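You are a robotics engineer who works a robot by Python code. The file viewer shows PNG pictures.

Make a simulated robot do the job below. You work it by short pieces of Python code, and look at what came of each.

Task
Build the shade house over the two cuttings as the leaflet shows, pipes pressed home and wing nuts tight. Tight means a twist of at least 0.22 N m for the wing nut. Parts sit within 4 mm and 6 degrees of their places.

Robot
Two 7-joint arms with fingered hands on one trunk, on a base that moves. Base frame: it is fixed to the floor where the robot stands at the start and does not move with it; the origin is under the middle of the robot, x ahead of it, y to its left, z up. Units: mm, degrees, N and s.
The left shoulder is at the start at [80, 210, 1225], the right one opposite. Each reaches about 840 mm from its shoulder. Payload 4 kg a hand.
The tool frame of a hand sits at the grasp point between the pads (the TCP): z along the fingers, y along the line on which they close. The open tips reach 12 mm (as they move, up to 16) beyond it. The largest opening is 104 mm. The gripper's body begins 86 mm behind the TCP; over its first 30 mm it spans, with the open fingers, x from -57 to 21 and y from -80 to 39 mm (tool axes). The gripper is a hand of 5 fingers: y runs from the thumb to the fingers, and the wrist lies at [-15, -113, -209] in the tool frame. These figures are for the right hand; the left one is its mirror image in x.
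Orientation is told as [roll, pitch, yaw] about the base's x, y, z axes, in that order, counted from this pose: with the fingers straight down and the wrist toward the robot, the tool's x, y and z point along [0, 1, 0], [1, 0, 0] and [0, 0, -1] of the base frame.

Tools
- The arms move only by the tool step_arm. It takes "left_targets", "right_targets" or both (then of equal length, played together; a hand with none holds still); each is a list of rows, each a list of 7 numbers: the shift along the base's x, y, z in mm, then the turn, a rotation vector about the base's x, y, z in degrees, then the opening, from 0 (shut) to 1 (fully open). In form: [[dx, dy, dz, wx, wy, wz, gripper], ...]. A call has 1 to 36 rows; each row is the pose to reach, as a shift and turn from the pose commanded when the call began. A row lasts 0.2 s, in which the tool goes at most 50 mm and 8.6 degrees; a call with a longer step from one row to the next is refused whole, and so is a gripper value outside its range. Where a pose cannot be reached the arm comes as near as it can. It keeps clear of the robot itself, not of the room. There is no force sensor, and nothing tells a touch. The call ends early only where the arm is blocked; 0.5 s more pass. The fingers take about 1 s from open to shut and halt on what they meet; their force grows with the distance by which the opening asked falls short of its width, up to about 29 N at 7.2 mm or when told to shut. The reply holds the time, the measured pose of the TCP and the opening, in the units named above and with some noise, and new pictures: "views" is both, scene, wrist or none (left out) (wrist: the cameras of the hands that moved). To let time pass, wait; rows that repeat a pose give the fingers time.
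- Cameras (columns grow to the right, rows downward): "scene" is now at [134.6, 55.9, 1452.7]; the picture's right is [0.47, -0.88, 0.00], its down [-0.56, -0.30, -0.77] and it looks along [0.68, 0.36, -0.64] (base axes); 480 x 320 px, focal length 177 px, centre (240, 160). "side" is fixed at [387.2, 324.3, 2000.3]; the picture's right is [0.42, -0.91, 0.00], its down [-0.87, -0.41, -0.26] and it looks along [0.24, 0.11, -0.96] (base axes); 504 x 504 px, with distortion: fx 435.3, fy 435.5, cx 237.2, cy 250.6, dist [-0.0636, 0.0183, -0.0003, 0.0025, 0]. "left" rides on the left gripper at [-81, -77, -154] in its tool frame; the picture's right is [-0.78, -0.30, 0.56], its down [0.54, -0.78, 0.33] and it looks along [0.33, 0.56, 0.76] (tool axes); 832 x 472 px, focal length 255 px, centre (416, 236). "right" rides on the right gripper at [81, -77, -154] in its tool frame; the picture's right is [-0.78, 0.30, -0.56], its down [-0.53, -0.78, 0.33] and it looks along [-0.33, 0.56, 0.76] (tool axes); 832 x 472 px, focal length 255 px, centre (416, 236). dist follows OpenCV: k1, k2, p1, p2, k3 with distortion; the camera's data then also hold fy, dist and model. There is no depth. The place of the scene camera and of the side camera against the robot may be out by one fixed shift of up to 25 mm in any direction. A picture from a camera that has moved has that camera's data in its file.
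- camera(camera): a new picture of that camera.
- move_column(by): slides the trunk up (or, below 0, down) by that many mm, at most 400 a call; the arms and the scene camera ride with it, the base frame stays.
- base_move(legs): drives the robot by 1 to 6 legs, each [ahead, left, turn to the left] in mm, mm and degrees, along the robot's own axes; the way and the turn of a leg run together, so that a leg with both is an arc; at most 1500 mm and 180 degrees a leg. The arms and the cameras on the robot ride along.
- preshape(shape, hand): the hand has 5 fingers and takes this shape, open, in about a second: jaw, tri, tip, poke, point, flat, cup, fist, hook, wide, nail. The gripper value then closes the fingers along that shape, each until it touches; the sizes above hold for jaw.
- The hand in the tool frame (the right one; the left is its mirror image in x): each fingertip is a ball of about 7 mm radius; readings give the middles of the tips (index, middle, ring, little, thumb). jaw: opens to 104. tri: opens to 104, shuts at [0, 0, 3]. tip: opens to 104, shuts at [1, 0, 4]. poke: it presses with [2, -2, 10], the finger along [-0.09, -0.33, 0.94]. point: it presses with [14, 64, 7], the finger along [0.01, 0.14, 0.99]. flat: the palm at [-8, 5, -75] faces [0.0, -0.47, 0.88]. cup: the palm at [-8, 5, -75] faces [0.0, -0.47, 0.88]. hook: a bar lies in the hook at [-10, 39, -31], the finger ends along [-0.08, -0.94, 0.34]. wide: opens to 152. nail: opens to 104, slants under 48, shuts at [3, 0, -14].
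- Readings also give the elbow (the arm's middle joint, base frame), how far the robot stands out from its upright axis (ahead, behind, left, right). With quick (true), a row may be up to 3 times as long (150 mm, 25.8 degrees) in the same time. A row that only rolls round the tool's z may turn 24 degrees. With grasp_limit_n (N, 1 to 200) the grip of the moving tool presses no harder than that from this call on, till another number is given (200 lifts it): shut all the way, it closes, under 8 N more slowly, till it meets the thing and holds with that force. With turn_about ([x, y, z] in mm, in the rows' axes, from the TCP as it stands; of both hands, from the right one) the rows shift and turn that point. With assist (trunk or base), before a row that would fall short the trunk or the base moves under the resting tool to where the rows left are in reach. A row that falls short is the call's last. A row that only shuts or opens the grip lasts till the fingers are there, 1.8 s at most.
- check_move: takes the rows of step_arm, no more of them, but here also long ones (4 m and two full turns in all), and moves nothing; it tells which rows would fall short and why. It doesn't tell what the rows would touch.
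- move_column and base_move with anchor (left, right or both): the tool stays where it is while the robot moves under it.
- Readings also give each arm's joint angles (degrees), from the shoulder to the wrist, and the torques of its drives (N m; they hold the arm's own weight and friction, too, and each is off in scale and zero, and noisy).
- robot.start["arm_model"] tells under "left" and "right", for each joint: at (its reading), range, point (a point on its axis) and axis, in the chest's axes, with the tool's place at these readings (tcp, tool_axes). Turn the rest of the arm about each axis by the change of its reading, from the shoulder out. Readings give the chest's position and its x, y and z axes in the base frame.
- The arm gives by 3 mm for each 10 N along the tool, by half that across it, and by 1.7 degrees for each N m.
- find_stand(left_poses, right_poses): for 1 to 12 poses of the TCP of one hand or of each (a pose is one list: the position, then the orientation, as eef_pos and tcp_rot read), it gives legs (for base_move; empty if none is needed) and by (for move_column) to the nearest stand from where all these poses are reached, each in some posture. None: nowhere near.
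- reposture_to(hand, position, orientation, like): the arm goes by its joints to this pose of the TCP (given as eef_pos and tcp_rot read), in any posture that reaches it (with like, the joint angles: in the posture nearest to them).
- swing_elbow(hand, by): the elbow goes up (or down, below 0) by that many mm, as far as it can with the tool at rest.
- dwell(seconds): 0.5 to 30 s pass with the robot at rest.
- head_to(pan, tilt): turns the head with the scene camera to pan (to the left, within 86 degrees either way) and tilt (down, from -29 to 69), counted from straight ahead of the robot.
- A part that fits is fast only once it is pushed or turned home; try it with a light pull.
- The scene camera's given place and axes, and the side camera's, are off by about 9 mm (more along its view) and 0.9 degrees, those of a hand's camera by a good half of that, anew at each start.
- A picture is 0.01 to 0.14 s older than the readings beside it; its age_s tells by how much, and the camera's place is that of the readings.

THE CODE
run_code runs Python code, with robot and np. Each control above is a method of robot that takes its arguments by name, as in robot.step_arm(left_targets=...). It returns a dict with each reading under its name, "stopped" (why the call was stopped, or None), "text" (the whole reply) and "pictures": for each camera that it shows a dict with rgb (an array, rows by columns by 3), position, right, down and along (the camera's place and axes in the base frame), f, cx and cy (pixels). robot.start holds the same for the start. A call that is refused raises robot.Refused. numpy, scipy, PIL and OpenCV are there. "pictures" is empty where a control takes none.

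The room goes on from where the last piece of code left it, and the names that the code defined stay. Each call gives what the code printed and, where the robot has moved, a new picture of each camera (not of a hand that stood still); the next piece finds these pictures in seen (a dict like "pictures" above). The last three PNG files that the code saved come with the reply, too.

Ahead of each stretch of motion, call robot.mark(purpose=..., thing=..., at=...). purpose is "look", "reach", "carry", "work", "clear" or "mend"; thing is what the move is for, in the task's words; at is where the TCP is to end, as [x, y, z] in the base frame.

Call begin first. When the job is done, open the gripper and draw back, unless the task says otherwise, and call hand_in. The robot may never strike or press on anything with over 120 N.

Request:
begin()

```text
The code runs in /workdir/runs/start0.
time: 0.0
left_eef_pos: [317.6, 459.9, 1076.3]
left_tcp_rot: [-0.1, 0.0, 0.0]
left_opening: 103.7
left_shape: jaw
left_fingertips: [[-5.7, 57.9, 2.8], [10.5, 59.6, 4.2], [28.8, 60.2, 0.1], [43.0, 57.3, -19.4], [0.1, -58.7, 1.9]]
left_joint angles: [89.5, 49.9, -28.8, 113.4, 65.2, -115.3, -13.5]
left_joint torques: [0.86, 10.22, 1.62, 2.35, 0.3, 0.56, 0.2]
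left_elbow: [71.1, 426.8, 1018.3]
right_eef_pos: [541.1, 87.2, 1177.9]
right_tcp_rot: [-0.1, 0.0, 0.0]
right_opening: 103.4
right_shape: jaw
right_fingertips: [[6.1, 58.3, 2.5], [-10.6, 59.1, 4.2], [-28.0, 58.2, -0.1], [-42.3, 56.7, -18.4], [-0.6, -58.7, 1.6]]
right_joint angles: [-23.8, 79.3, -25.9, 68.6, 5.0, -114.7, 39.6]
right_joint torques: [-0.19, 16.59, 1.26, 2.88, -0.47, 0.8, -0.19]
right_elbow: [347.1, -102.1, 1152.9]
trunk travel left (down, up): [-600.0, 240.0]
robot x, y, heading: [0.7, 0.4, 0.2]
stands out: [617.0, 270.0, 522.0, 293.0]
chest position: [2.6, 1.8, 1224.6]
chest axes: [[1.0, 0.0, -0.0022], [0.0, 1.0, -0.0017], [0.0022, 0.0017, 1.0]]
head pan, tilt: [27.8, 39.4]
at 0 s; pictures: scene, right, left, side
```

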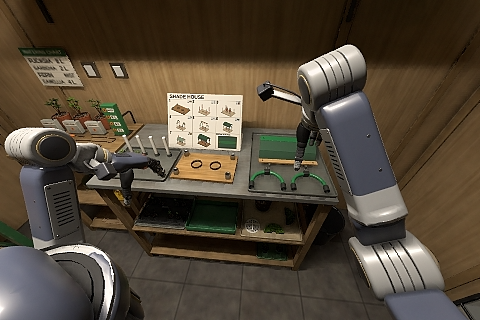

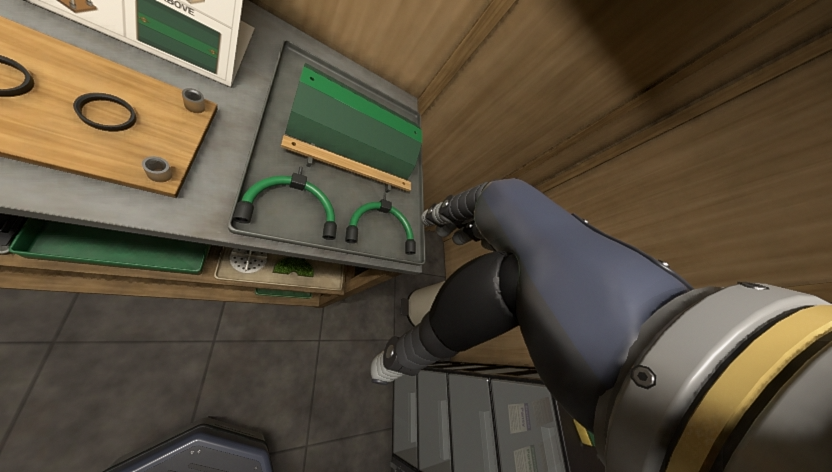

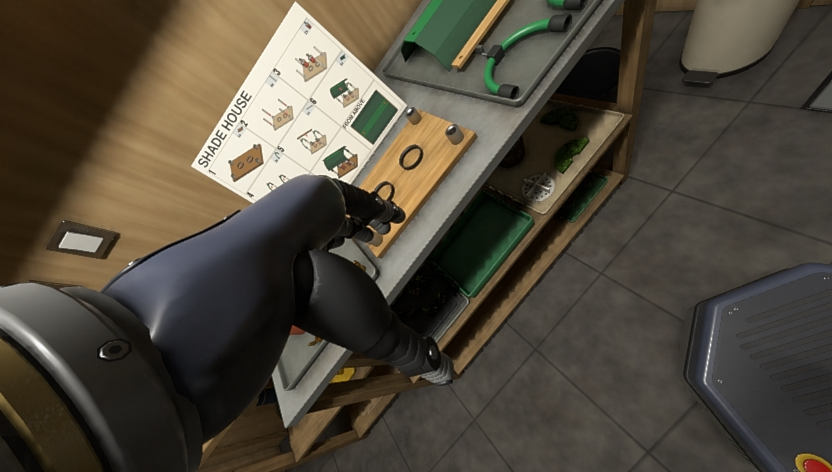

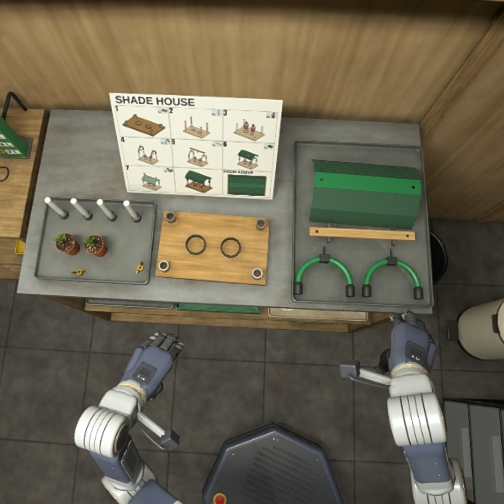

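```python
from PIL import Image
import cv2, json
print(robot.start.keys())
P=robot.start['pictures']
for k,v in P.items():
    print(k,{a:(b if a!='rgb' else b.shape) for a,b in v.items()})
print(robot.start['arm_model'])
def crop(pic,box,s,name):
    im=Image.fromarray(pic['rgb'] if isinstance(pic,dict) else pic).crop(box)
    im=im.resize((int(im.width*s),int(im.height*s)),Image.LANCZOS); im.save(name)
crop(P['side'],(100,85,290,205),7,'a.png')
crop(P['left'],(180,0,420,210),5,'b.png')
crop(P['side'],(10,130,440,315),3.5,'c.png')
```

```text
dict_keys(['stopped', 'text', 'time', 'left_eef_pos', 'left_tcp_rot', 'left_opening', 'left_shape', 'left_fingertips', 'left_joint angles', 'left_joint torques', 'left_elbow', 'right_eef_pos', 'right_tcp_rot', 'right_opening', 'right_shape', 'right_fingertips', 'right_joint angles', 'right_joint torques', 'right_elbow', 'trunk travel left (down, up)', 'robot x, y, heading', 'stands out', 'chest position', 'chest axes', 'head pan, tilt', 'pictures', 'arm_model'])
scene {'position': array([ 134.6,   55.9, 1452.7]), 'right': array([ 4.658e-01, -8.849e-01,  5.000e-04]), 'down': array([-0.5638, -0.2973, -0.7705]), 'along': array([ 0.682 ,  0.3587, -0.6374]), 'f': 177.4, 'cx': 240.0, 'cy': 160.0, 'age_s': 0.037, 'rgb': (320, 480, 3)}
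right {'position': array([ 464.5,  167.4, 1332. ]), 'right': array([ 0.2969, -0.7756,  0.557 ]), 'down': array([-0.7768, -0.5354, -0.3315]), 'along': array([ 0.5553, -0.3343, -0.7615]), 'f': 255.0, 'cx': 416.0, 'cy': 236.0, 'age_s': 0.028, 'rgb': (472, 832, 3)}
left {'position': array([ 241.7,  377.6, 1229.5]), 'right': array([-0.2973, -0.7769, -0.5551]), 'down': array([-0.7774,  0.5345, -0.3315]), 'along': array([ 0.5542,  0.333 , -0.7629]), 'f': 255.0, 'cx': 416.0, 'cy': 236.0, 'age_s': 0.043, 'rgb': (472, 832, 3)}
side {'position': array([ 387.2,  324.3, 2000.3]), 'right': array([ 0.4228, -0.9062,  0.    ]), 'down': array([-0.8741, -0.4078, -0.2639]), 'along': array([ 0.2392,  0.1116, -0.9645]), 'f': 435.3, 'cx': 237.2, 'cy': 250.6, 'fy': 435.5, 'dist': array([-0.0636,  0.0183, -0.0003,  0.0025,  0.    ]), 'model': 'radial', 'age_s': 0.064, 'rgb': (504, 504, 3)}
{'left': {'at': [89.54, 49.87, -28.76, 113.44, 65.17, -115.35, -13.52], 'range': [[-107.0, 107.0], [-66.0, 124.0], [-147.0, 147.0], [2.0, 147.0], [-164.0, 164.0], [-115.0, 115.0], [-172.0, 172.0]], 'point': [[77.1, 207.7, 70.6], [77.3, 207.9, 0.6], [78.0, 276.8, -57.3], [69.9, 426.4, -205.8], [108.2, 428.0, -115.5], [198.3, 470.6, 62.5], [240.6, 470.8, 6.7]], 'axis': [[-0.0022, -0.0017, 1.0], [1.0, -0.008, 0.0022], [-0.0075, -0.7657, 0.6431], [0.8749, -0.3164, -0.3665], [-0.4412, -0.2091, -0.8727], [0.1863, -0.9726, 0.1389], [-0.6045, -0.002, 0.7966]], 'slides': [False, False, False, False, False, False, False], 'tcp': [312.4, 456.1, -146.4], 'tool_axes': [[0.0, 1.0, 0.0025], [1.0, 0.0, 0.0033], [0.0033, 0.0025, -1.0]]}, 'right': {'at': [-23.81, 79.35, -25.89, 68.59, 5.02, -114.73, 39.65], 'range': [[-107.0, 107.0], [-66.0, 124.0], [-147.0, 147.0], [2.0, 147.0], [-164.0, 164.0], [-115.0, 115.0], [-172.0, 172.0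]], 'point': [[77.2, -212.3, 69.9], [77.3, -212.1, -0.1], [158.3, -176.4, -16.5], [347.7, -102.3, -72.5], [359.9, -50.8, 10.1], [422.0, 67.1, 164.6], [464.3, 67.2, 108.8]], 'axis': [[0.0022, 0.0017, -1.0], [0.4037, -0.9149, -0.0007], [0.8995, 0.3971, -0.1822], [0.4361, -0.7912, 0.4287], [0.304, 0.5779, 0.7574], [0.5086, -0.7707, 0.3839], [0.6045, 0.002, -0.7966]], 'slides': [False, False, False, False, False, False, False], 'tcp': [536.1, 82.6, -44.2], 'tool_axes': [[-0.0004, 1.0, 0.0023], [1.0, 0.0004, 0.0034], [0.0034, 0.0023, -1.0]]}}
at 0 s; pictures: a.png, b.png, c.png
```

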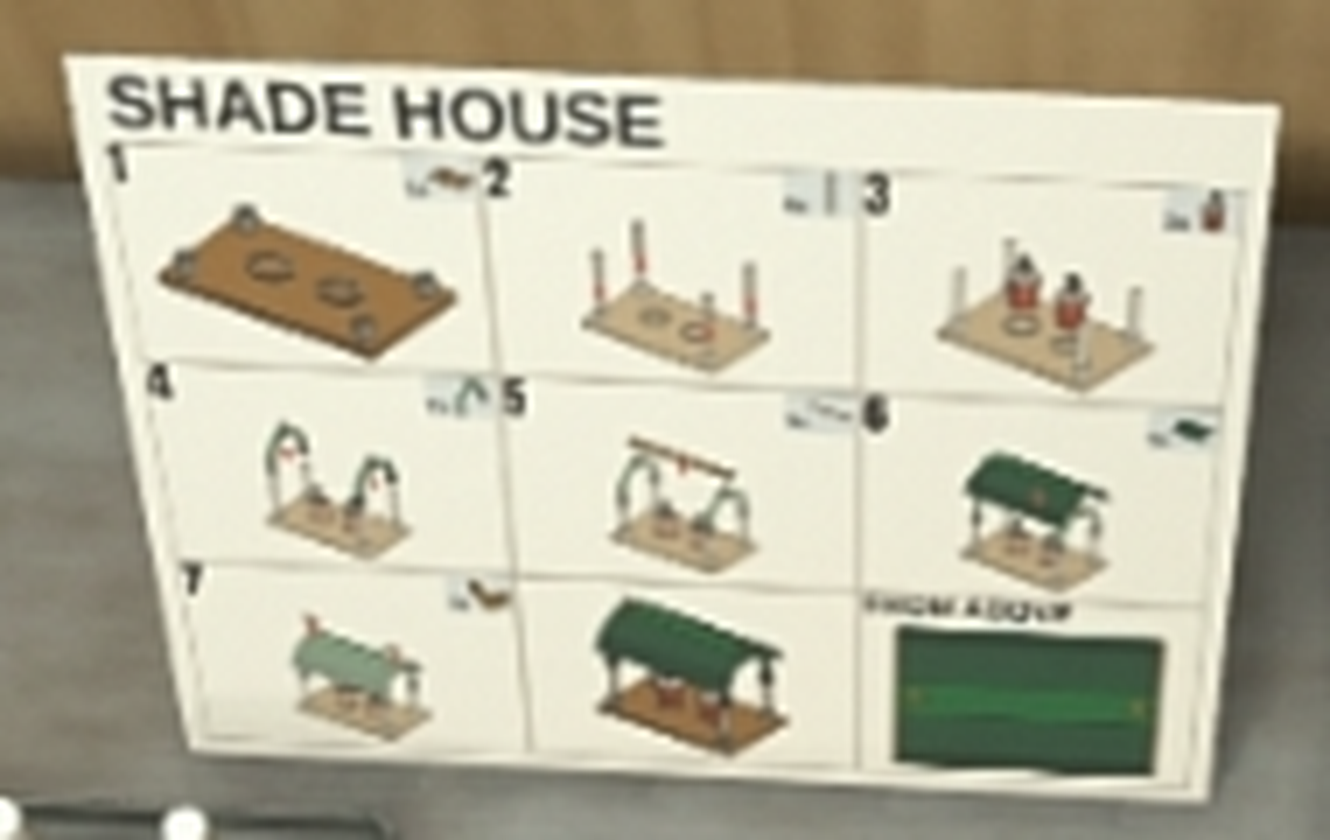

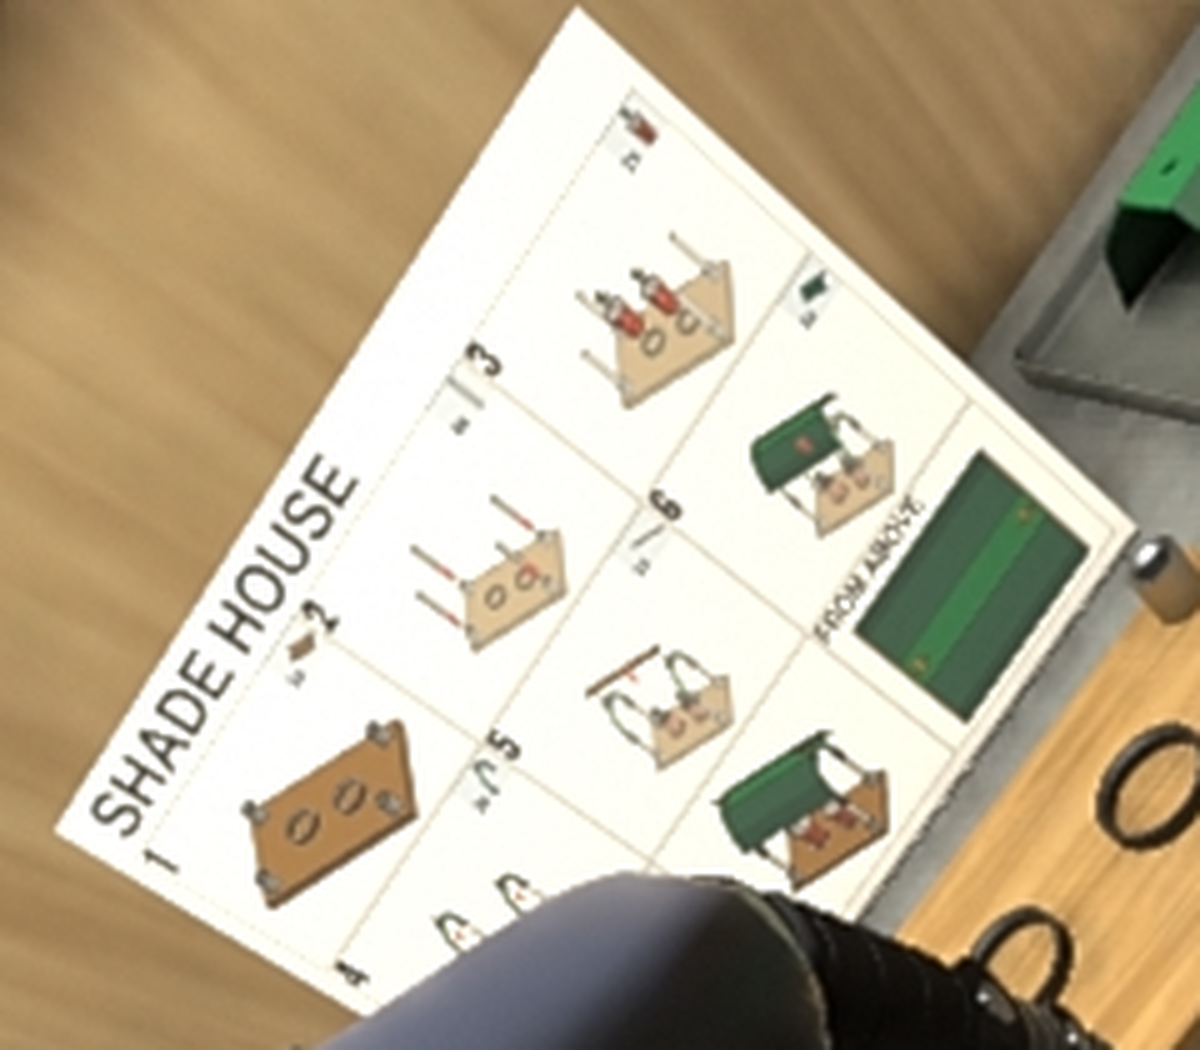

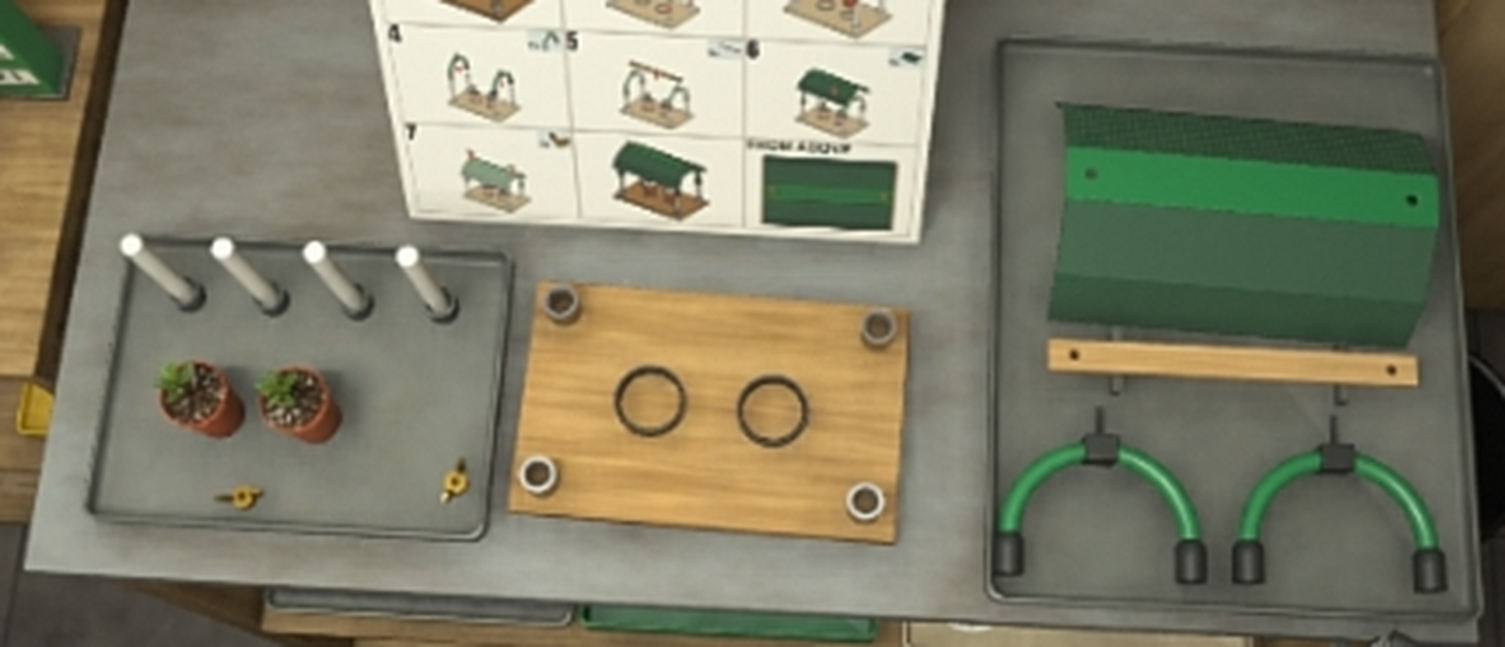

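```python
from PIL import ImageDraw
def ray(pic,u,v):
    fx=pic['f']; fy=pic.get('fy',fx)
    if 'dist' in pic and pic['dist'] is not None:
        K=np.array([[fx,0,pic['cx']],[0,fy,pic['cy']],[0,0,1]])
        x,y=cv2.undistortPoints(np.array([[[u,v]]],float),K,np.array(pic['dist'],float))[0,0]
    else:
        x=(u-pic['cx'])/fx; y=(v-pic['cy'])/fy
    d=x*np.array(pic['right'])+y*np.array(pic['down'])+np.array(pic['along'])
    return np.array(pic['position'],float),d/np.linalg.norm(d)
def proj(pic,p):
    q=np.atleast_2d(np.array(p,float))-pic['position']
    X=q@pic['right'];Y=q@pic['down'];Z=q@pic['along']
    x=X/Z;y=Y/Z
    if 'dist' in pic and pic['dist'] is not None:
        k1,k2,p1,p2,k3=pic['dist'];r2=x*x+y*y;f=1+k1*r2+k2*r2*r2+k3*r2**3
        x,y=x*f+2*p1*x*y+p2*(r2+2*x*x),y*f+p1*(r2+2*y*y)+2*p2*x*y
    r=np.c_[pic['cx']+pic['f']*x,pic['cy']+pic.get('fy',pic['f'])*y]
    return r[0] if np.ndim(p)==1 else r
def onz(pic,u,v,z):
    o,d=ray(pic,u,v); return o+d*(z-o[2])/d[2]
def tri(obs):
    A=np.zeros((3,3));b=np.zeros(3);R=[]
    for pic,u,v in obs:
        o,d=ray(pic,u,v);M=np.eye(3)-np.outer(d,d);A+=M;b+=M@o;R.append((o,M))
    p=np.linalg.solve(A,b)
    return p,[round(float(np.linalg.norm(M@(p-o))),1) for o,M in R]
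def zoom(pic,box,s,name,pts=None,step=10,gain=1.0,grid=True):
    a=pic['rgb'] if isinstance(pic,dict) else pic
    if gain!=1.0: a=(255*(a/255.)**(1/gain)).astype(np.uint8)
    x0,y0,x1,y1=[int(b) for b in box]
    im=Image.fromarray(a).crop((x0,y0,x1,y1)).resize((int((x1-x0)*s),int((y1-y0)*s)),Image.BICUBIC)
    d=ImageDraw.Draw(im)
    if grid:
      for x in range((x0//step+1)*step,x1,step):
        X=(x+.5-x0)*s; d.line([(X,0),(X,8)],fill=(255,255,0)); d.text((X+2,8),str(x),fill=(255,255,0))
      for y in range((y0//step+1)*step,y1,step):
        Y=(y+.5-y0)*s; d.line([(0,Y),(8,Y)],fill=(255,255,0)); d.text((10,Y-5),str(y),fill=(255,255,0))
    if pts is not None:
        for u,v in np.atleast_2d(pts):
            X=(u+.5-x0)*s;Y=(v+.5-y0)*s; d.ellipse([X-1.5,Y-1.5,X+1.5,Y+1.5],fill=(255,0,0))
    if name: im.save(name)
    return im
np.set_printoptions(precision=1,suppress=True,linewidth=160)
zoom(P['right'],(0,30,440,280),3.5,'a.png',step=20)
zoom(P['left'],(340,0,620,270),4.5,'b.png',step=20)
zoom(P['scene'],(80,85,350,215),6,'c.png',step=10)
```

```text
at 0 s; pictures: a.png, b.png, c.png
```

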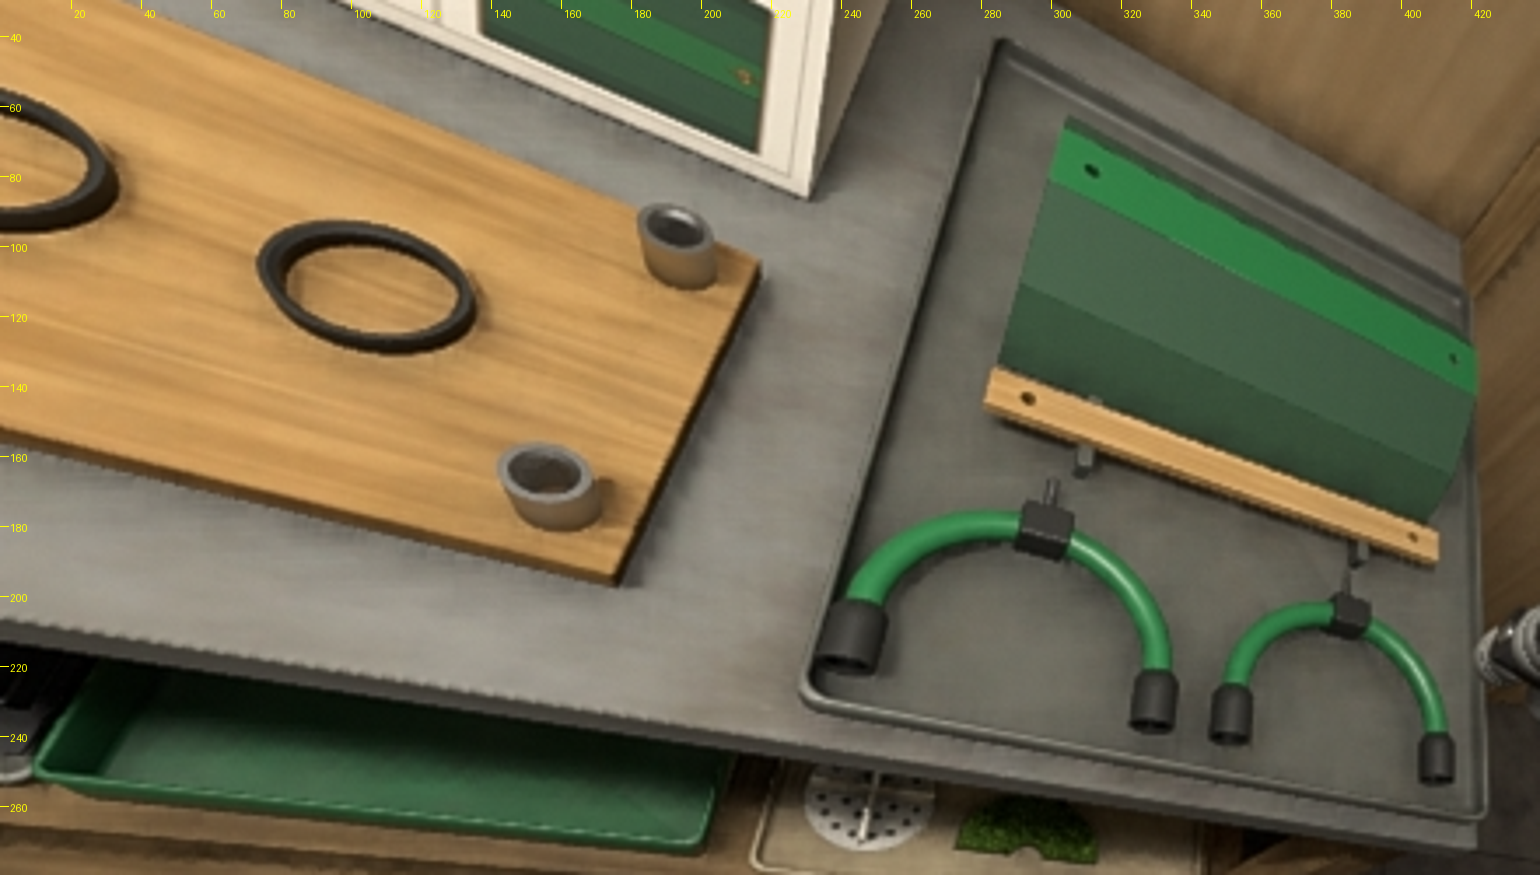

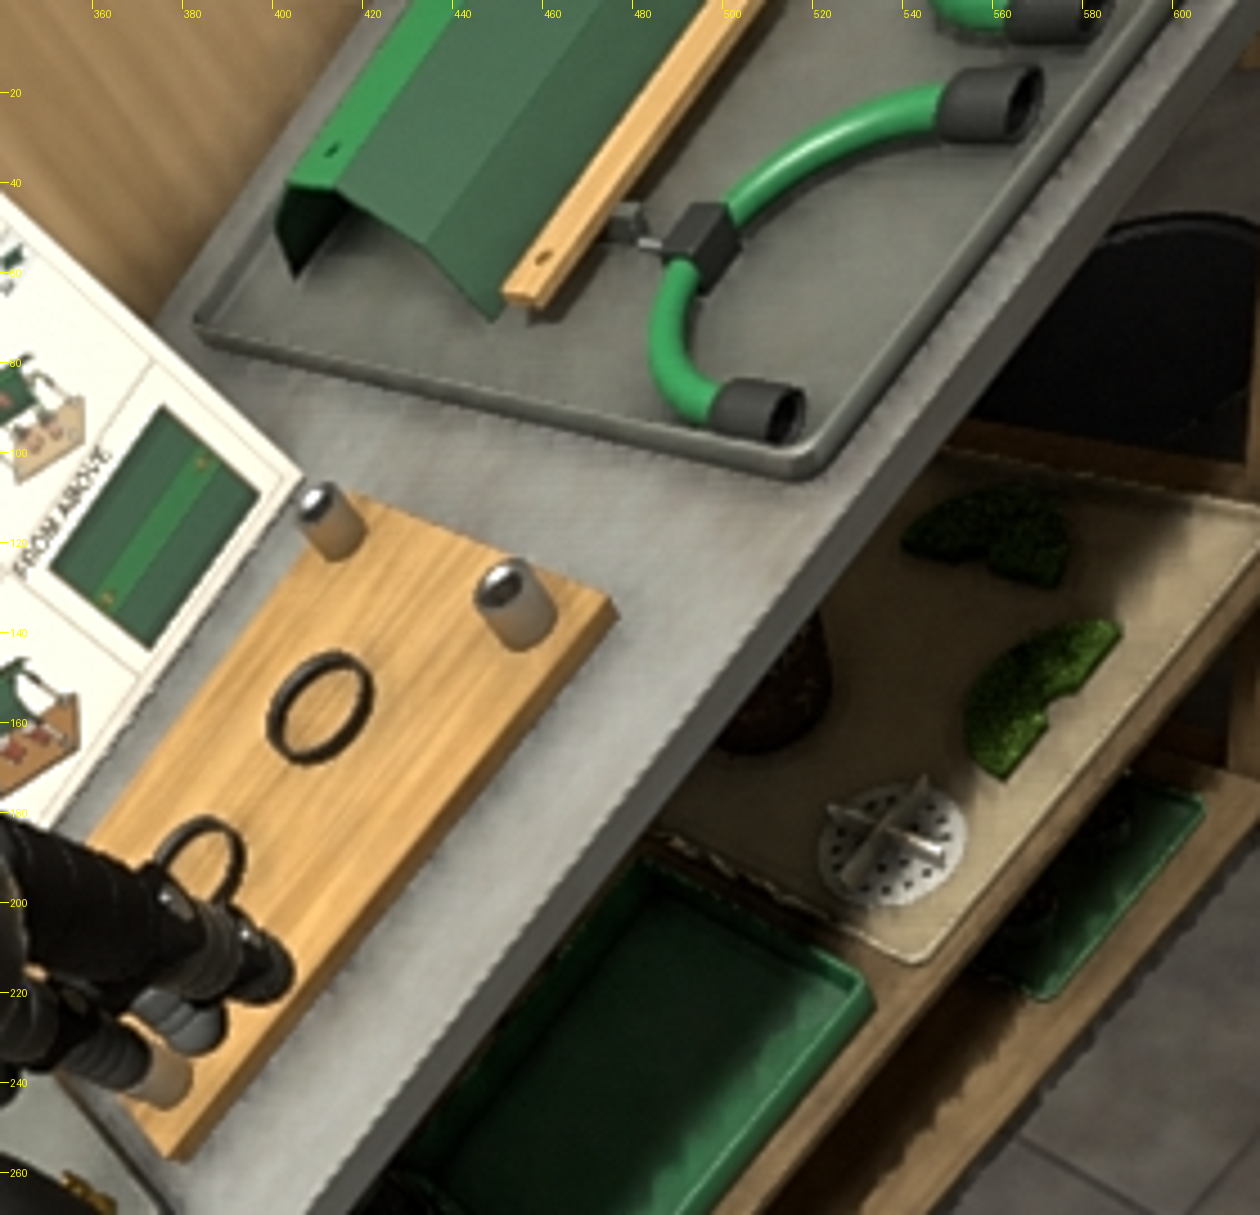

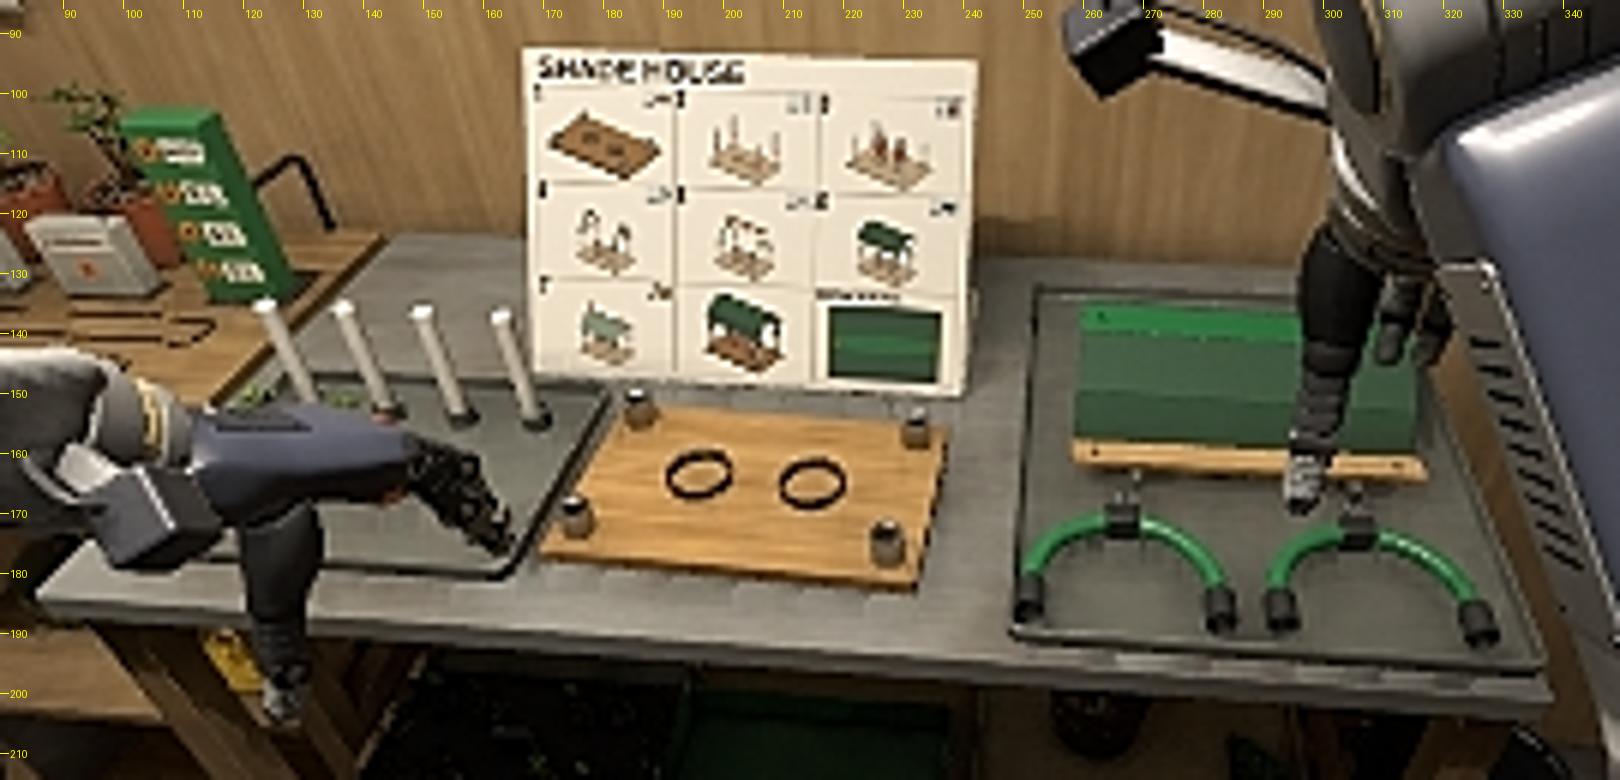

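```python
def Z(box,s): return lambda X,Y:(box[0]+X/s-.5,box[1]+Y/s-.5)
zs=Z((10,130),3.5);zr=Z((0,30),3.5);zl=Z((340,0),4.5);zc=Z((80,85),6)
obs0={
'sBL':dict(side=zs(561,301),scene=zc(637,398)),
'sBR':dict(side=zs(878,327),scene=zc(916,420),right=zr(676,227),left=zl(316,502)),
'sFL':dict(side=zs(538,474),scene=zc(573,505)),
'sFR':dict(side=zs(865,501),scene=zc(886,532),right=zr(546,470),left=zl(502,585)),
'rL':dict(side=zs(650,400),scene=zc(699,473)),
'rR':dict(side=zs(773,410),scene=zc(813,482),right=zr(366,283),left=zl(319,705)),
'bFR':dict(side=zs(893,541),right=zr(617,576),left=zl(609,596)),
'bBR':dict(side=zs(909,311),right=zr(761,261)),
'rh1':dict(side=zs(1074,355),scene=zc(1095,453),right=zr(1028,398),left=zl(543,258)),
'rh2':dict(side=zs(1392,370),scene=zc(1400,466),right=zr(1413,537)),
'oh1':dict(side=zs(1091,174),scene=zc(1103,317),right=zr(1092,171),left=zl(332,150)),
'oh2':dict(side=zs(1412,200),right=zr(1453,358)),
'p1':dict(side=zs(131,244),scene=zc(265,305)),
'p2':dict(side=zs(222,248),scene=zc(343,308)),
'p3':dict(side=zs(314,252),scene=zc(422,312)),
'p4':dict(side=zs(407,256),scene=zc(501,316)),
}
for k,o in obs0.items():
    print(k,*tri([(P[c],*uv) for c,uv in o.items()]), tri([(P[c],*o[c]) for c in ('left','right')]) if 'left' in o and 'right' in o else '')
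```

```text
sBL [672.8 662.4 889. ] [2.8, 2.8] 
sBR [754.9 426.4 902.6] [1.4, 8.0, 2.1, 6.2] (array([755.5, 425.4, 907.8]), [2.1, 2.1])
sFL [543.3 615.6 885.3] [2.9, 2.9] 
sFR [627.9 379.7 899.1] [1.4, 7.6, 1.9, 5.8] (array([627.7, 378.3, 905.9]), [0.9, 0.9])
rL [635.6 568.5 867.2] [2.5, 2.5] 
rR [666.1 474.6 881.2] [0.9, 7.6, 1.9, 5.4] (array([664.4, 473. , 888.4]), [1.1, 1.1])
bFR [614.  348.3 877.4] [2.4, 2.0, 1.3] (array([613.8, 346.9, 878.2]), [1.1, 1.1])
bBR [787.7 413.2 873.7] [1.3, 1.3] 
rh1 [802.8 281.7 887.2] [1.9, 8.1, 1.4, 6.4] (array([800.7, 281.7, 894.4]), [1.9, 1.9])
rh2 [900.8  51.8 881.1] [3.2, 3.2, 2.4] 
oh1 [922.5 326.9 938.5] [1.3, 5.6, 1.8, 5.6] (array([921.6, 326.5, 942.3]), [3.1, 3.1])
oh2 [1006.6   98.5  940.5] [0.4, 0.4] 
p1 [555.8 951.4 965.9] [5.2, 5.2] 
p2 [582.2 886.3 967.2] [4.5, 4.5] 
p3 [608.8 821.9 967.1] [3.8, 3.8] 
p4 [635.2 757.7 967.2] [3.5, 3.5]
at 0 s; pictures: none, as the robot has not moved
```

```python
from scipy.spatial.transform import Rotation as Rot
from scipy.optimize import least_squares
S=P['side']
for n,uv,z in [('edgeL',zs(26,570),865),('edgeR',zs(1478,640),865),('bFL',zs(510,510),877),('bFR',zs(893,541),877),('bBR',zs(909,311),877),('bBL',zs(539,281),877),
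  ('leafL',zs(411,217),865),('leafR',zs(920,241),865),('pb1',zs(190,295),880),('pb4',zs(441,307),880),('nut1',zs(243,497),875),('nut2',zs(455,482),875),
  ('pot1',zs(195,394),925),('pot2',zs(296,399),925),('blk1',zs(1101,449),888),('blk2',zs(1338,458),888),('basefront',(275,424),280),('baseL',(203,470),280),('baseR',(340,476),280)]:
    print(n,onz(S,*uv,z))
print('leaf top L',tri([(S,109,92.5),(P['scene'],*zc(523,47)),(P['left'],180+55/5,830/5)]))
print('leaf top R',tri([(S,282.5,99.5),(P['scene'],*zc(977,60)),(P['left'],180+578/5,5/5)]))
AM=robot.start['arm_model']
R0=np.array([[0,1,0],[1,0,0],[0,0,-1]],float).T
def rpy2R(r): return Rot.from_euler('xyz',r,degrees=True).as_matrix()@R0
def R2rpy(R): return Rot.from_matrix(R@R0.T).as_euler('xyz',degrees=True)
def rv(a,deg):
    a=np.array(a,float);a=a/np.linalg.norm(a);t=np.radians(deg);K=np.array([[0,-a[2],a[1]],[a[2],0,-a[0]],[-a[1],a[0],0]])
    return np.eye(3)+np.sin(t)*K+(1-np.cos(t))*K@K
def fk(h,q,full=False):
    m=AM[h];R=np.eye(3);t=np.zeros(3);pts=[];ax=[]
    for i in range(7):
        p=np.array(m['point'][i]);a=np.array(m['axis'][i]);pts.append(R@p+t);ax.append(R@a)
        Ri=rv(a,q[i]-m['at'][i]);t=t+R@(p-Ri@p);R=R@Ri
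    T=R@np.array(m['tcp'])+t;RR=R@np.array(m['tool_axes']).T
    return (T,RR,np.array(pts),np.array(ax)) if full else (T,RR)
for h in ('left','right'):
    T,RR,pts,ax=fk(h,AM[h]['at'],True);print(h,np.linalg.norm(pts[3]-pts[1]),np.linalg.norm(pts[5]-pts[3]),np.linalg.norm(T-pts[5]))
print(robot.start['text'][-600:])
import inspect
print([m for m in dir(robot) if not m.startswith('_')])
```

```text
edgeL [313.1 943.  865. ]
edgeR [732.3 -79.  865. ]
bFL [513.  622.3 877. ]
bFR [613.8 350.7 877. ]
bBR [785.5 413.6 877. ]
bBL [685.5 687.6 877. ]
leafL [693.7 811.6 865. ]
leafR [847.6 430.6 865. ]
pb1 [557.6 933.7 880. ]
pb4 [633.  746.6 880. ]
nut1 [434.8 813.7 875. ]
nut2 [514.6 671.1 875. ]
pot1 [485.  864.9 925. ]
pot2 [514.  793.6 925. ]
blk1 [742.2 236.8 888. ]
blk2 [811.7  70.9 888. ]
basefront [265.9 112.9 280. ]
baseL [  7.6 286.3 280. ]
baseR [ 199.5 -175.6  280. ]
leaf top L (array([ 821.7,  866.5, 1123.4]), [5.8, 6.0, 4.0])
leaf top R (array([ 976.9,  484.8, 1124.9]), [1.2, 3.6, 3.0])
left 300.6625517087221 300.70764872214346 238.47069002290408
right 300.6891418059521 300.7212330381744 238.44601066069444
, 0.0]
right_opening: 103.4
right_shape: jaw
right_fingertips: [[6.1, 58.3, 2.5], [-10.6, 59.1, 4.2], [-28.0, 58.2, -0.1], [-42.3, 56.7, -18.4], [-0.6, -58.7, 1.6]]
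right_joint angles: [-23.8, 79.3, -25.9, 68.6, 5.0, -114.7, 39.6]
right_joint torques: [-0.19, 16.59, 1.26, 2.88, -0.47, 0.8, -0.19]
right_elbow: [347.1, -102.1, 1152.9]
trunk travel left (down, up): [-600.0, 240.0]
robot x, y, heading: [0.7, 0.4, 0.2]
stands out: [617.0, 270.0, 522.0, 293.0]
chest position: [2.6, 1.8, 1224.6]
chest axes: [[1.0, 0.0, -0.0022], [0.0, 1.0, -0.0017], [0.0022, 0.0017, 1.0]]
head pan, tilt: [27.8, 39.4]
['Refused', 'start']
at 0 s; pictures: none, as the robot has not moved
```

```python
TH=22.3
RW=rv([0,0,1],TH); OW=np.array([649.5,518.5,0])
def W(p): return np.array(p,float)@RW.T+OW     # bench -> base
def toW(p): return (np.array(p,float)-OW)@RW
for n,p in dict(edge=[313,943,865],leafL=[693.7,811.6,865],leafR=[847.6,430.6,865],leafTR=[977,485,1125],p1=[557.6,933.7,880],p4=[633,746.6,880],n1=[434.8,813.7,875],n2=[514.6,671.1,875],pot1=[485,865,925],pot2=[514,793.6,925],b1=[742,237,888],b2=[811.7,71,888],rh1=[802,281.7,890],rh2=[900.8,51.8,890],oh1=[922,327,940],oh2=[1006.6,98.5,940]).items(): print(n,toW(p))
def ik(h,p,R,q0,it=60):
    rg=np.array(AM[h]['range']);q=np.array(q0,float)
    for i in range(it):
        T,RR,pts,ax=fk(h,q,True)
        e=np.r_[(p-T)/300,Rot.from_matrix(R@RR.T).as_rotvec()]
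        if np.linalg.norm(e)<1e-3: return q,True
        J=np.r_[np.cross(ax,T-pts).T/300,ax.T]
        w=np.ones(7)
        for _ in range(3):
            Jw=J*w;dq=w*(Jw.T@np.linalg.solve(Jw@Jw.T+1e-3*np.eye(6),e))
            bad=((q<=rg[:,0]+1e-6)&(dq<0))|((q>=rg[:,1]-1e-6)&(dq>0))
            if not bad.any(): break
            w[bad]=0
        dq=np.degrees(dq);dq*=min(1,20/np.abs(dq).max())
        q=np.clip(q+dq,rg[:,0],rg[:,1])
    return q,False
rng=np.random.default_rng(0)
def best(h,pw,Rw,base=(-540,0,0),cz=1225,n=10):
    Rb=rv([0,0,1],base[2]);p=Rb.T@(np.array(pw,float)-[base[0],base[1],cz]);R=Rb.T@Rw
    rg=np.array(AM[h]['range']);out=[]
    for i in range(n):
        q0=np.array([0,60,0,80,0,-40,0])+rng.normal(0,1,7)*[40,30,50,20,60,40,60]
        q,ok=ik(h,p,R,np.clip(q0,rg[:,0],rg[:,1]),40)
        if ok: out.append((min((q-rg[:,0]).min(),(rg[:,1]-q).min()),q,Rb@fk(h,q,True)[2][3]+[base[0],base[1],cz]))
    if not out: return None
    m=max(out,key=lambda o:o[0]);return round(m[0]),m[1].round(),m[2].round()
F_,L_,Z_=np.eye(3)
def Ryz(y,z):
    z=np.array(z,float);z/=np.linalg.norm(z);y=np.array(y,float);y-=z*(y@z);y/=np.linalg.norm(y);return np.c_[np.cross(y,z),y,z]
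R2=np.c_[Z_,-F_,-L_]
import time;t0=time.time()
for cz in (1225,1330):
  print('cz',cz)
  for nm,p in [('pipe1',[75,420,975]),('pipe4',[72,217,975]),('sFR',[-70,-125,1020]),('sBR',[70,-125,1020]),('sFL',[-70,125,1020]),('nut',[-85,355,880])]:
    print(nm,best('left',p,rpy2R([0,0,0]),cz=cz))
  for phi in (0,30,45,60,80):
    for tilt in (0,20):
        ph=np.radians(phi);rad=np.array([np.cos(ph),-np.sin(ph),0]);tan=np.array([np.sin(ph),np.cos(ph),0])
        Rp=Ryz(rad,-Z_*np.cos(np.radians(tilt))-tan*np.sin(np.radians(tilt)))
        print(phi,tilt,'pick',best('right',np.array([-90,-296,880])+69*rad,Rp,cz=cz),'place',best('right',np.array([0,125,1010])+R2@(69*rad),R2@Rp,cz=cz),best('right',np.array([0,-125,1010])+R2@(69*rad),R2@Rp,cz=cz))
print(time.time()-t0)
```

```text
edge [-150.3  520.4  865. ]
leafL [152.1 254.4 865. ]
leafR [ 149.9 -156.5  865. ]
leafTR [ 290.3 -155.3 1125. ]
p1 [ 72.5 419.  880. ]
p4 [ 71.3 217.3 880. ]
n1 [-86.6 354.6 875. ]
n2 [-66.9 192.4 875. ]
pot1 [-20.7 383.  925. ]
pot2 [-21.  305.9 925. ]
b1 [ -21.2 -295.5  888. ]
b2 [ -19.7 -475.6  888. ]
rh1 [  51.2 -277.   890. ]
rh2 [  55.4 -527.2  890. ]
oh1 [ 179.5 -280.6  940. ]
oh2 [ 171.  -524.1  940. ]
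cz 1225
pipe1 (47, array([ 60.,  74., -74.,  66.,  67., -61.,   3.]), array([-334.,  465., 1138.]))
pipe4 (37, array([-34.,  64.,  67.,  83., -37., -78., -37.]), array([-254.,   43., 1086.]))
sFR (28, array([-77.,  58.,  45.,  83., -57., -87.,  17.]), array([-418.,  -37., 1056.]))
sBR (43, array([-56.,  73.,  49.,  50., -60., -72.,  18.]), array([-316.,  -35., 1126.]))
sFL (18, array([ 41.,  67., -74., 115.,  41., -97.,  59.]), array([-266.,  401., 1104.]))
nut (32, array([ 59.,  16., -32., 104.,  24., -83., -21.]), array([-436.,  272.,  933.]))
0 0 pick (39, array([-37.,  55.,  89.,  97., -23., -76., -61.]), array([-278.,  -50., 1051.])) place (32, array([-12.,  44.,  -9.,  36., -44.,  83.,  72.]), array([-270., -174.,  997.])) (16, array([ 33.,  53., -66.,  37.,  -4.,  99.,  76.]), array([-276., -356., 1038.]))
0 20 pick (47, array([-46.,  32.,  68.,  99., -27., -68., -37.]), array([-369.,  -90.,  967.])) place (58, array([ 13.,  39., -62.,  60.,   3.,  54.,  41.]), array([-287., -270.,  988.])) (39, array([ 48.,  39., -63.,  62., -15.,  76.,  70.]), array([-356., -358.,  985.]))
30 0 pick (38, array([-26.,  26.,  51.,  98., -22., -77.,  -1.]), array([-361., -145.,  950.])) place (43, array([ 10.,  54., -80.,  45.,  25.,  58.,  72.]), array([-228., -273., 1047.])) (36, array([ 42.,  59., -91.,  46.,  18.,  79.,  91.]), array([-284., -397., 1069.]))
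30 20 pick (56, array([-48.,  59.,  91.,  91., -69., -50., -16.]), array([-306.,   -6., 1072.])) place (67, array([ 19.,  43., -73.,  69.,  21.,  28.,  52.]), array([-278., -296., 1003.])) (47, array([ 24.,  26., -12.,  71., 117., -67., -62.]), array([-361., -262.,  946.]))
45 0 pick (49, array([-44.,  50.,  86.,  98., -47., -62.,  -6.]), array([-310.,  -40., 1032.])) place (48, array([ 12.,  53., -80.,  50.,  27.,  47.,  81.]), array([-235., -282., 1042.])) (46, array([  44.,   63., -101.,   51.,   27.,   69.,   99.]), array([-284., -413., 1091.]))
45 20 pick (52, array([-44.,  50.,  78.,  87., -74., -63.,   7.]), array([-312.,  -39., 1030.])) place (70, array([ 21.,  47., -77.,  72.,  35.,  16.,  54.]), array([-265., -307., 1019.])) (49, array([ 16.,  26.,   1.,  74., 100., -66., -42.]), array([-351., -242.,  947.]))
60 0 pick (47, array([-44.,  68., 100.,  97., -70., -46.,   4.]), array([-273.,   -5., 1118.])) place (53, array([ 14.,  49., -75.,  55.,  18.,  34.,  96.]), array([-250., -284., 1025.])) (43, array([ 20.,  33.,  -8.,  55., 113., -72., -33.]), array([-323., -265.,  964.]))
60 20 pick (56, array([-42.,  64.,  91.,  82., -97., -57.,  22.]), array([-275.,  -16., 1096.])) place (71, array([ -4.,  31., -23.,  73.,  84., -23., -14.]), array([-325., -210.,  958.])) (56, array([ 28.,  29., -18.,  75.,  96., -59., -23.]), array([-352., -278.,  953.]))
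80 0 pick (44, array([-44.,  48.,  80.,  94., -71., -71.,  39.]), array([-318.,  -46., 1021.])) place (58, array([-19.,  32.,   3.,  60.,  96., -38., -13.]), array([-329., -166.,  959.])) (42, array([ 10.,  32.,  10.,  60.,  90., -73.,  -8.]), array([-323., -234.,  959.]))
80 20 pick (21, array([-26.,  42.,  50.,  77., -73., -94.,  42.]), array([-298., -114.,  993.])) place (70, array([-26.,  33.,  12.,  72.,  51., -43.,  14.]), array([-331., -143.,  963.])) (51, array([ 26.,  32., -16.,  74.,  80., -64.,   2.]), array([-334., -280.,  962.]))
cz 1330
pipe1 (54, array([ 50.,  50., -45.,  59.,  41., -61., -13.]), array([-330.,  385., 1128.]))
pipe4 (56, array([ 44.,  58., -81.,  77.,  36., -59.,  36.]), array([-293.,  397., 1170.]))
sFR (33, array([ -11.,   91., -113.,   80.,   57.,  -72.,  104.]), array([-165.,  167., 1346.]))
sBR (45, array([-14.,  73., -79.,  47.,  37., -69.,  67.]), array([-180.,  158., 1242.]))
sFL (28, array([-57.,  21.,  51., 111., -18., -87.,  -3.]), array([-421.,  118., 1047.]))
nut (49, array([ 45.,   7., -15.,  91.,  21., -66., -33.]), array([-454.,  223., 1030.]))
0 0 pick (54, array([ 29.,  13., -14.,  84.,  13., -61., -16.]), array([-421., -239., 1033.])) place None None
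0 20 pick (58, array([-49.,  21.,  71.,  86., -22., -52., -27.]), array([-410., -123., 1048.])) place (32, array([ -24.,   32.,   14.,   34.,  131.,  -79., -130.]), array([-331., -149., 1067.])) (23, array([ 38.,  39., -64.,  37., -10.,  92.,  57.]), array([-331., -337., 1090.]))
30 0 pick (59, array([-40.,  24.,  72.,  86., -22., -56.,  -2.]), array([-385., -123., 1053.])) place (5, array([-12.,  50., -62.,   7.,  16.,  82.,  74.]), array([-239., -184., 1131.])) (7, array([ 21.,  52., -92.,   9.,  27., 101.,  88.]), array([-248., -316., 1146.]))
30 20 pick (58, array([-48.,  42.,  89.,  78., -63., -45.,  -0.]), array([-343.,  -49., 1108.])) place (47, array([-20.,  27.,   2.,  49., -45.,  51.,  78.]), array([-353., -171., 1053.])) (49, array([ 50.,  41., -80.,  51.,  -5.,  65.,  80.]), array([-351., -373., 1101.]))
45 0 pick (51, array([-19.,  14.,  37.,  85., -26., -64.,  30.]), array([-413., -182., 1035.])) place (17, array([ -4.,  50., -82.,  19.,  34.,  68.,  81.]), array([-235., -216., 1134.])) (18, array([ 25.,  44., -47.,  20., -22.,  87., 106.]), array([-287., -309., 1106.]))
45 20 pick (52, array([-39.,  32.,  65.,  74., -62., -63.,  25.]), array([-356., -104., 1070.])) place (52, array([-35.,  28.,  29.,  54., 108., -46., -77.]), array([-365., -131., 1057.])) (52, array([ 35.,  27., -32.,  56., -55.,  63., 114.]), array([-368., -290., 1055.]))
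60 0 pick (53, array([-42.,  25.,  71.,  84., -45., -62.,  37.]), array([-384., -116., 1056.])) place (26, array([   0.,   55., -108.,   28.,   62.,   60.,   86.]), array([-214., -232., 1163.])) (26, array([ 14.,  37.,   5.,  28., 109., -83., -53.]), array([-300., -251., 1080.]))
60 20 pick (54, array([-39.,  44.,  80.,  69., -82., -61.,  36.]), array([-315.,  -68., 1111.])) place (54, array([-37.,  29.,  32.,  56.,  90., -40., -52.]), array([-363., -125., 1060.])) (54, array([ 53.,  50., -93.,  58.,  -2.,  43., 107.]), array([-338., -408., 1139.]))
80 0 pick (40, array([-35.,  22.,  57.,  82., -51., -75.,  61.]), array([-387., -139., 1048.])) place (34, array([  6.,  47., -82.,  36.,  27.,  39., 107.]), array([-248., -255., 1123.])) (35, array([  5.,  35.,  29.,  37.,  83., -79., -30.]), array([-304., -216., 1075.]))
80 20 pick (41, array([-32.,  45.,  75.,  63., -86., -74.,  54.]), array([-296.,  -86., 1114.])) place (55, array([ 16.,  51., -88.,  57.,  33.,  10.,  91.]), array([-243., -295., 1143.])) (48, array([ 12.,  28.,   6.,  59.,  78., -67., -20.]), array([-340., -235., 1056.]))
10.503454446792603
at 0 s; pictures: none, as the robot has not moved
```

```python
LOG=[]   # every picture with the readings beside it
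def keep(r,tag=''):
    global last
    if 'left_eef_pos' in r: last=r
    for c,p in r.get('pictures',{}).items():
        p['cam']=c;p['tag']=tag;p['rd']={k:v for k,v in last.items() if k not in('pictures','text','arm_model')};LOG.append(p)
    return r
keep(robot.start,'start')
tgt=W([-540,0,0]);th=np.radians(TH)
V=np.array([[np.sin(th),-(1-np.cos(th))],[1-np.cos(th),np.sin(th)]])/th
a=np.linalg.solve(V,tgt[:2]);print(a)
robot.mark(purpose='reach',thing='pipes',at=W([-222,460,1076]).round().tolist())
r=keep(robot.base_move(legs=[[float(a[0]),float(a[1]),TH]]),'stand')
print(r['text'])
```

```text
[209.  280.5]
time: 2.9
left_eef_pos: [268.3, 852.3, 1075.4]
left_tcp_rot: [0.0, 0.0, 22.6]
left_opening: 103.7
left_shape: jaw
left_fingertips: [[-5.7, 57.9, 2.8], [10.5, 59.6, 4.2], [28.8, 60.2, 0.1], [43.0, 57.3, -19.4], [0.1, -58.7, 1.9]]
left_joint angles: [89.5, 49.9, -28.8, 113.4, 65.2, -115.4, -13.4]
left_joint torques: [0.87, 9.75, 2.13, 2.3, 0.41, 0.46, 0.2]
left_elbow: [55.4, 728.3, 1015.5]
right_eef_pos: [618.9, 594.0, 1178.9]
right_tcp_rot: [-0.1, 0.1, 22.6]
right_opening: 103.4
right_shape: jaw
right_fingertips: [[6.1, 58.3, 2.5], [-10.6, 59.1, 4.2], [-28.0, 58.2, -0.1], [-42.3, 56.7, -18.4], [-0.6, -58.7, 1.6]]
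right_joint angles: [-23.8, 79.4, -25.9, 68.5, 5.0, -114.8, 39.6]
right_joint torques: [0.44, 15.65, 1.54, 3.17, -0.39, 0.66, -0.22]
right_elbow: [511.4, 345.5, 1150.9]
trunk travel left (down, up): [-600.0, 240.0]
robot x, y, heading: [155.5, 309.2, 22.4]
stands out: [617.0, 270.0, 522.0, 293.0]
chest position: [153.9, 309.7, 1225.5]
chest axes: [[0.9235, 0.3835, -0.0021], [-0.3835, 0.9235, -0.0019], [0.0012, 0.0026, 1.0]]
head pan, tilt: [27.8, 39.4]
at 3 s; pictures: scene, right, left, side
```

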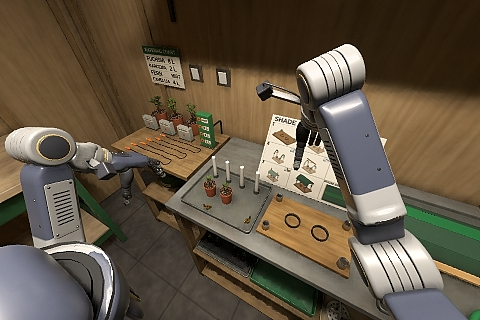

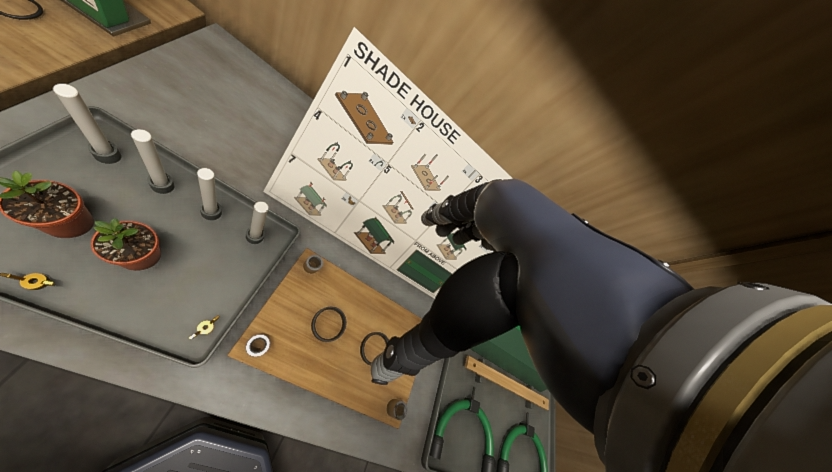

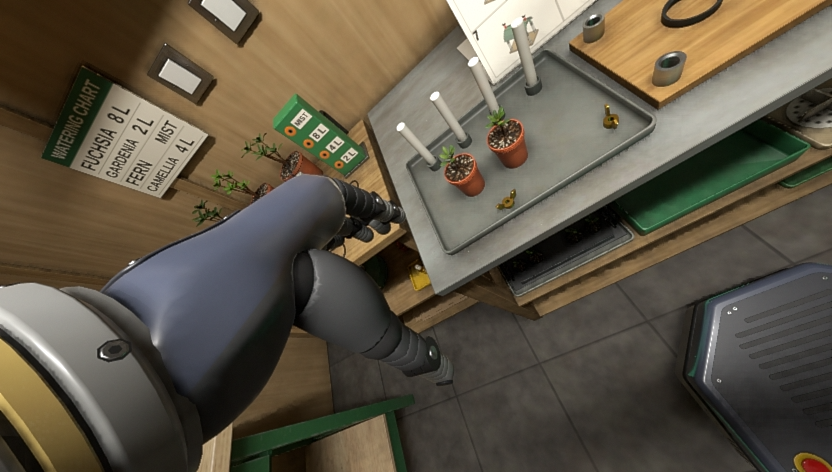

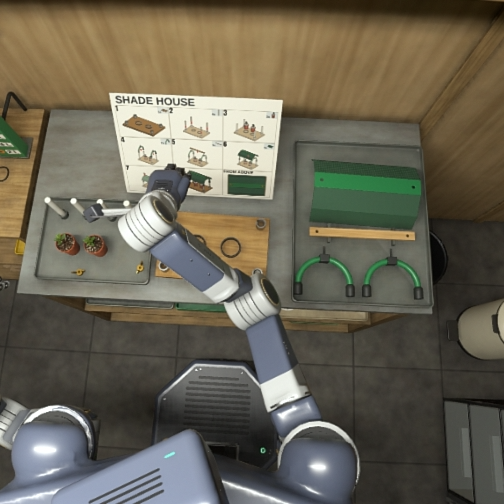

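```python
r=robot.camera(camera='right');print(r.keys());print(r['text'])
ps=[robot.camera(camera='right')['pictures']['right'] for i in range(6)]
for p in ps: print(p['position'],np.round(p['along']*1000,1),np.round(p['right']*1000,1),p['age_s'])
def avgpic(c,n=6):
    ps=[robot.camera(camera=c)['pictures'][c] for i in range(n)]
    q=dict(ps[0]);q['rgb']=np.mean([p['rgb'].astype(float) for p in ps],0).round().astype(np.uint8)
    q['position']=np.mean([p['position'] for p in ps],0)
    M=np.mean([np.c_[p['right'],p['down'],p['along']] for p in ps],0);U,_,Vt=np.linalg.svd(M);M=U@Vt
    q['right'],q['down'],q['along']=M.T;q['cam']=c
    return q
R1=avgpic('right');L1=avgpic('left')
zoom(R1,(255,20,520,300),4.5,'a.png',step=20)
zoom(R1,(0,70,420,435),3.5,'b.png',step=20)
zoom(L1,(385,0,735,230),4.5,'c.png',step=20)
```

```text
dict_keys(['stopped', 'text', 'taken', 'pictures'])
taken
[ 515.4  639.2 1331.1] [ 641.7  -97.4 -760.8] [ 571.6 -600.6  559.1] 0.037
[ 515.4  639.2 1331.1] [ 641.7  -97.4 -760.8] [ 571.6 -600.6  559.1] 0.037
[ 515.4  639.2 1331.1] [ 641.7  -97.4 -760.8] [ 571.6 -600.6  559.1] 0.037
[ 515.4  639.2 1331.1] [ 641.7  -97.4 -760.8] [ 571.6 -600.6  559.1] 0.037
[ 515.4  639.2 1331.1] [ 641.7  -97.4 -760.8] [ 571.6 -600.6  559.1] 0.037
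[ 515.4  639.2 1331.1] [ 641.7  -97.4 -760.8] [ 571.6 -600.6  559.1] 0.037
at 3 s; pictures: a.png, b.png, c.png
```

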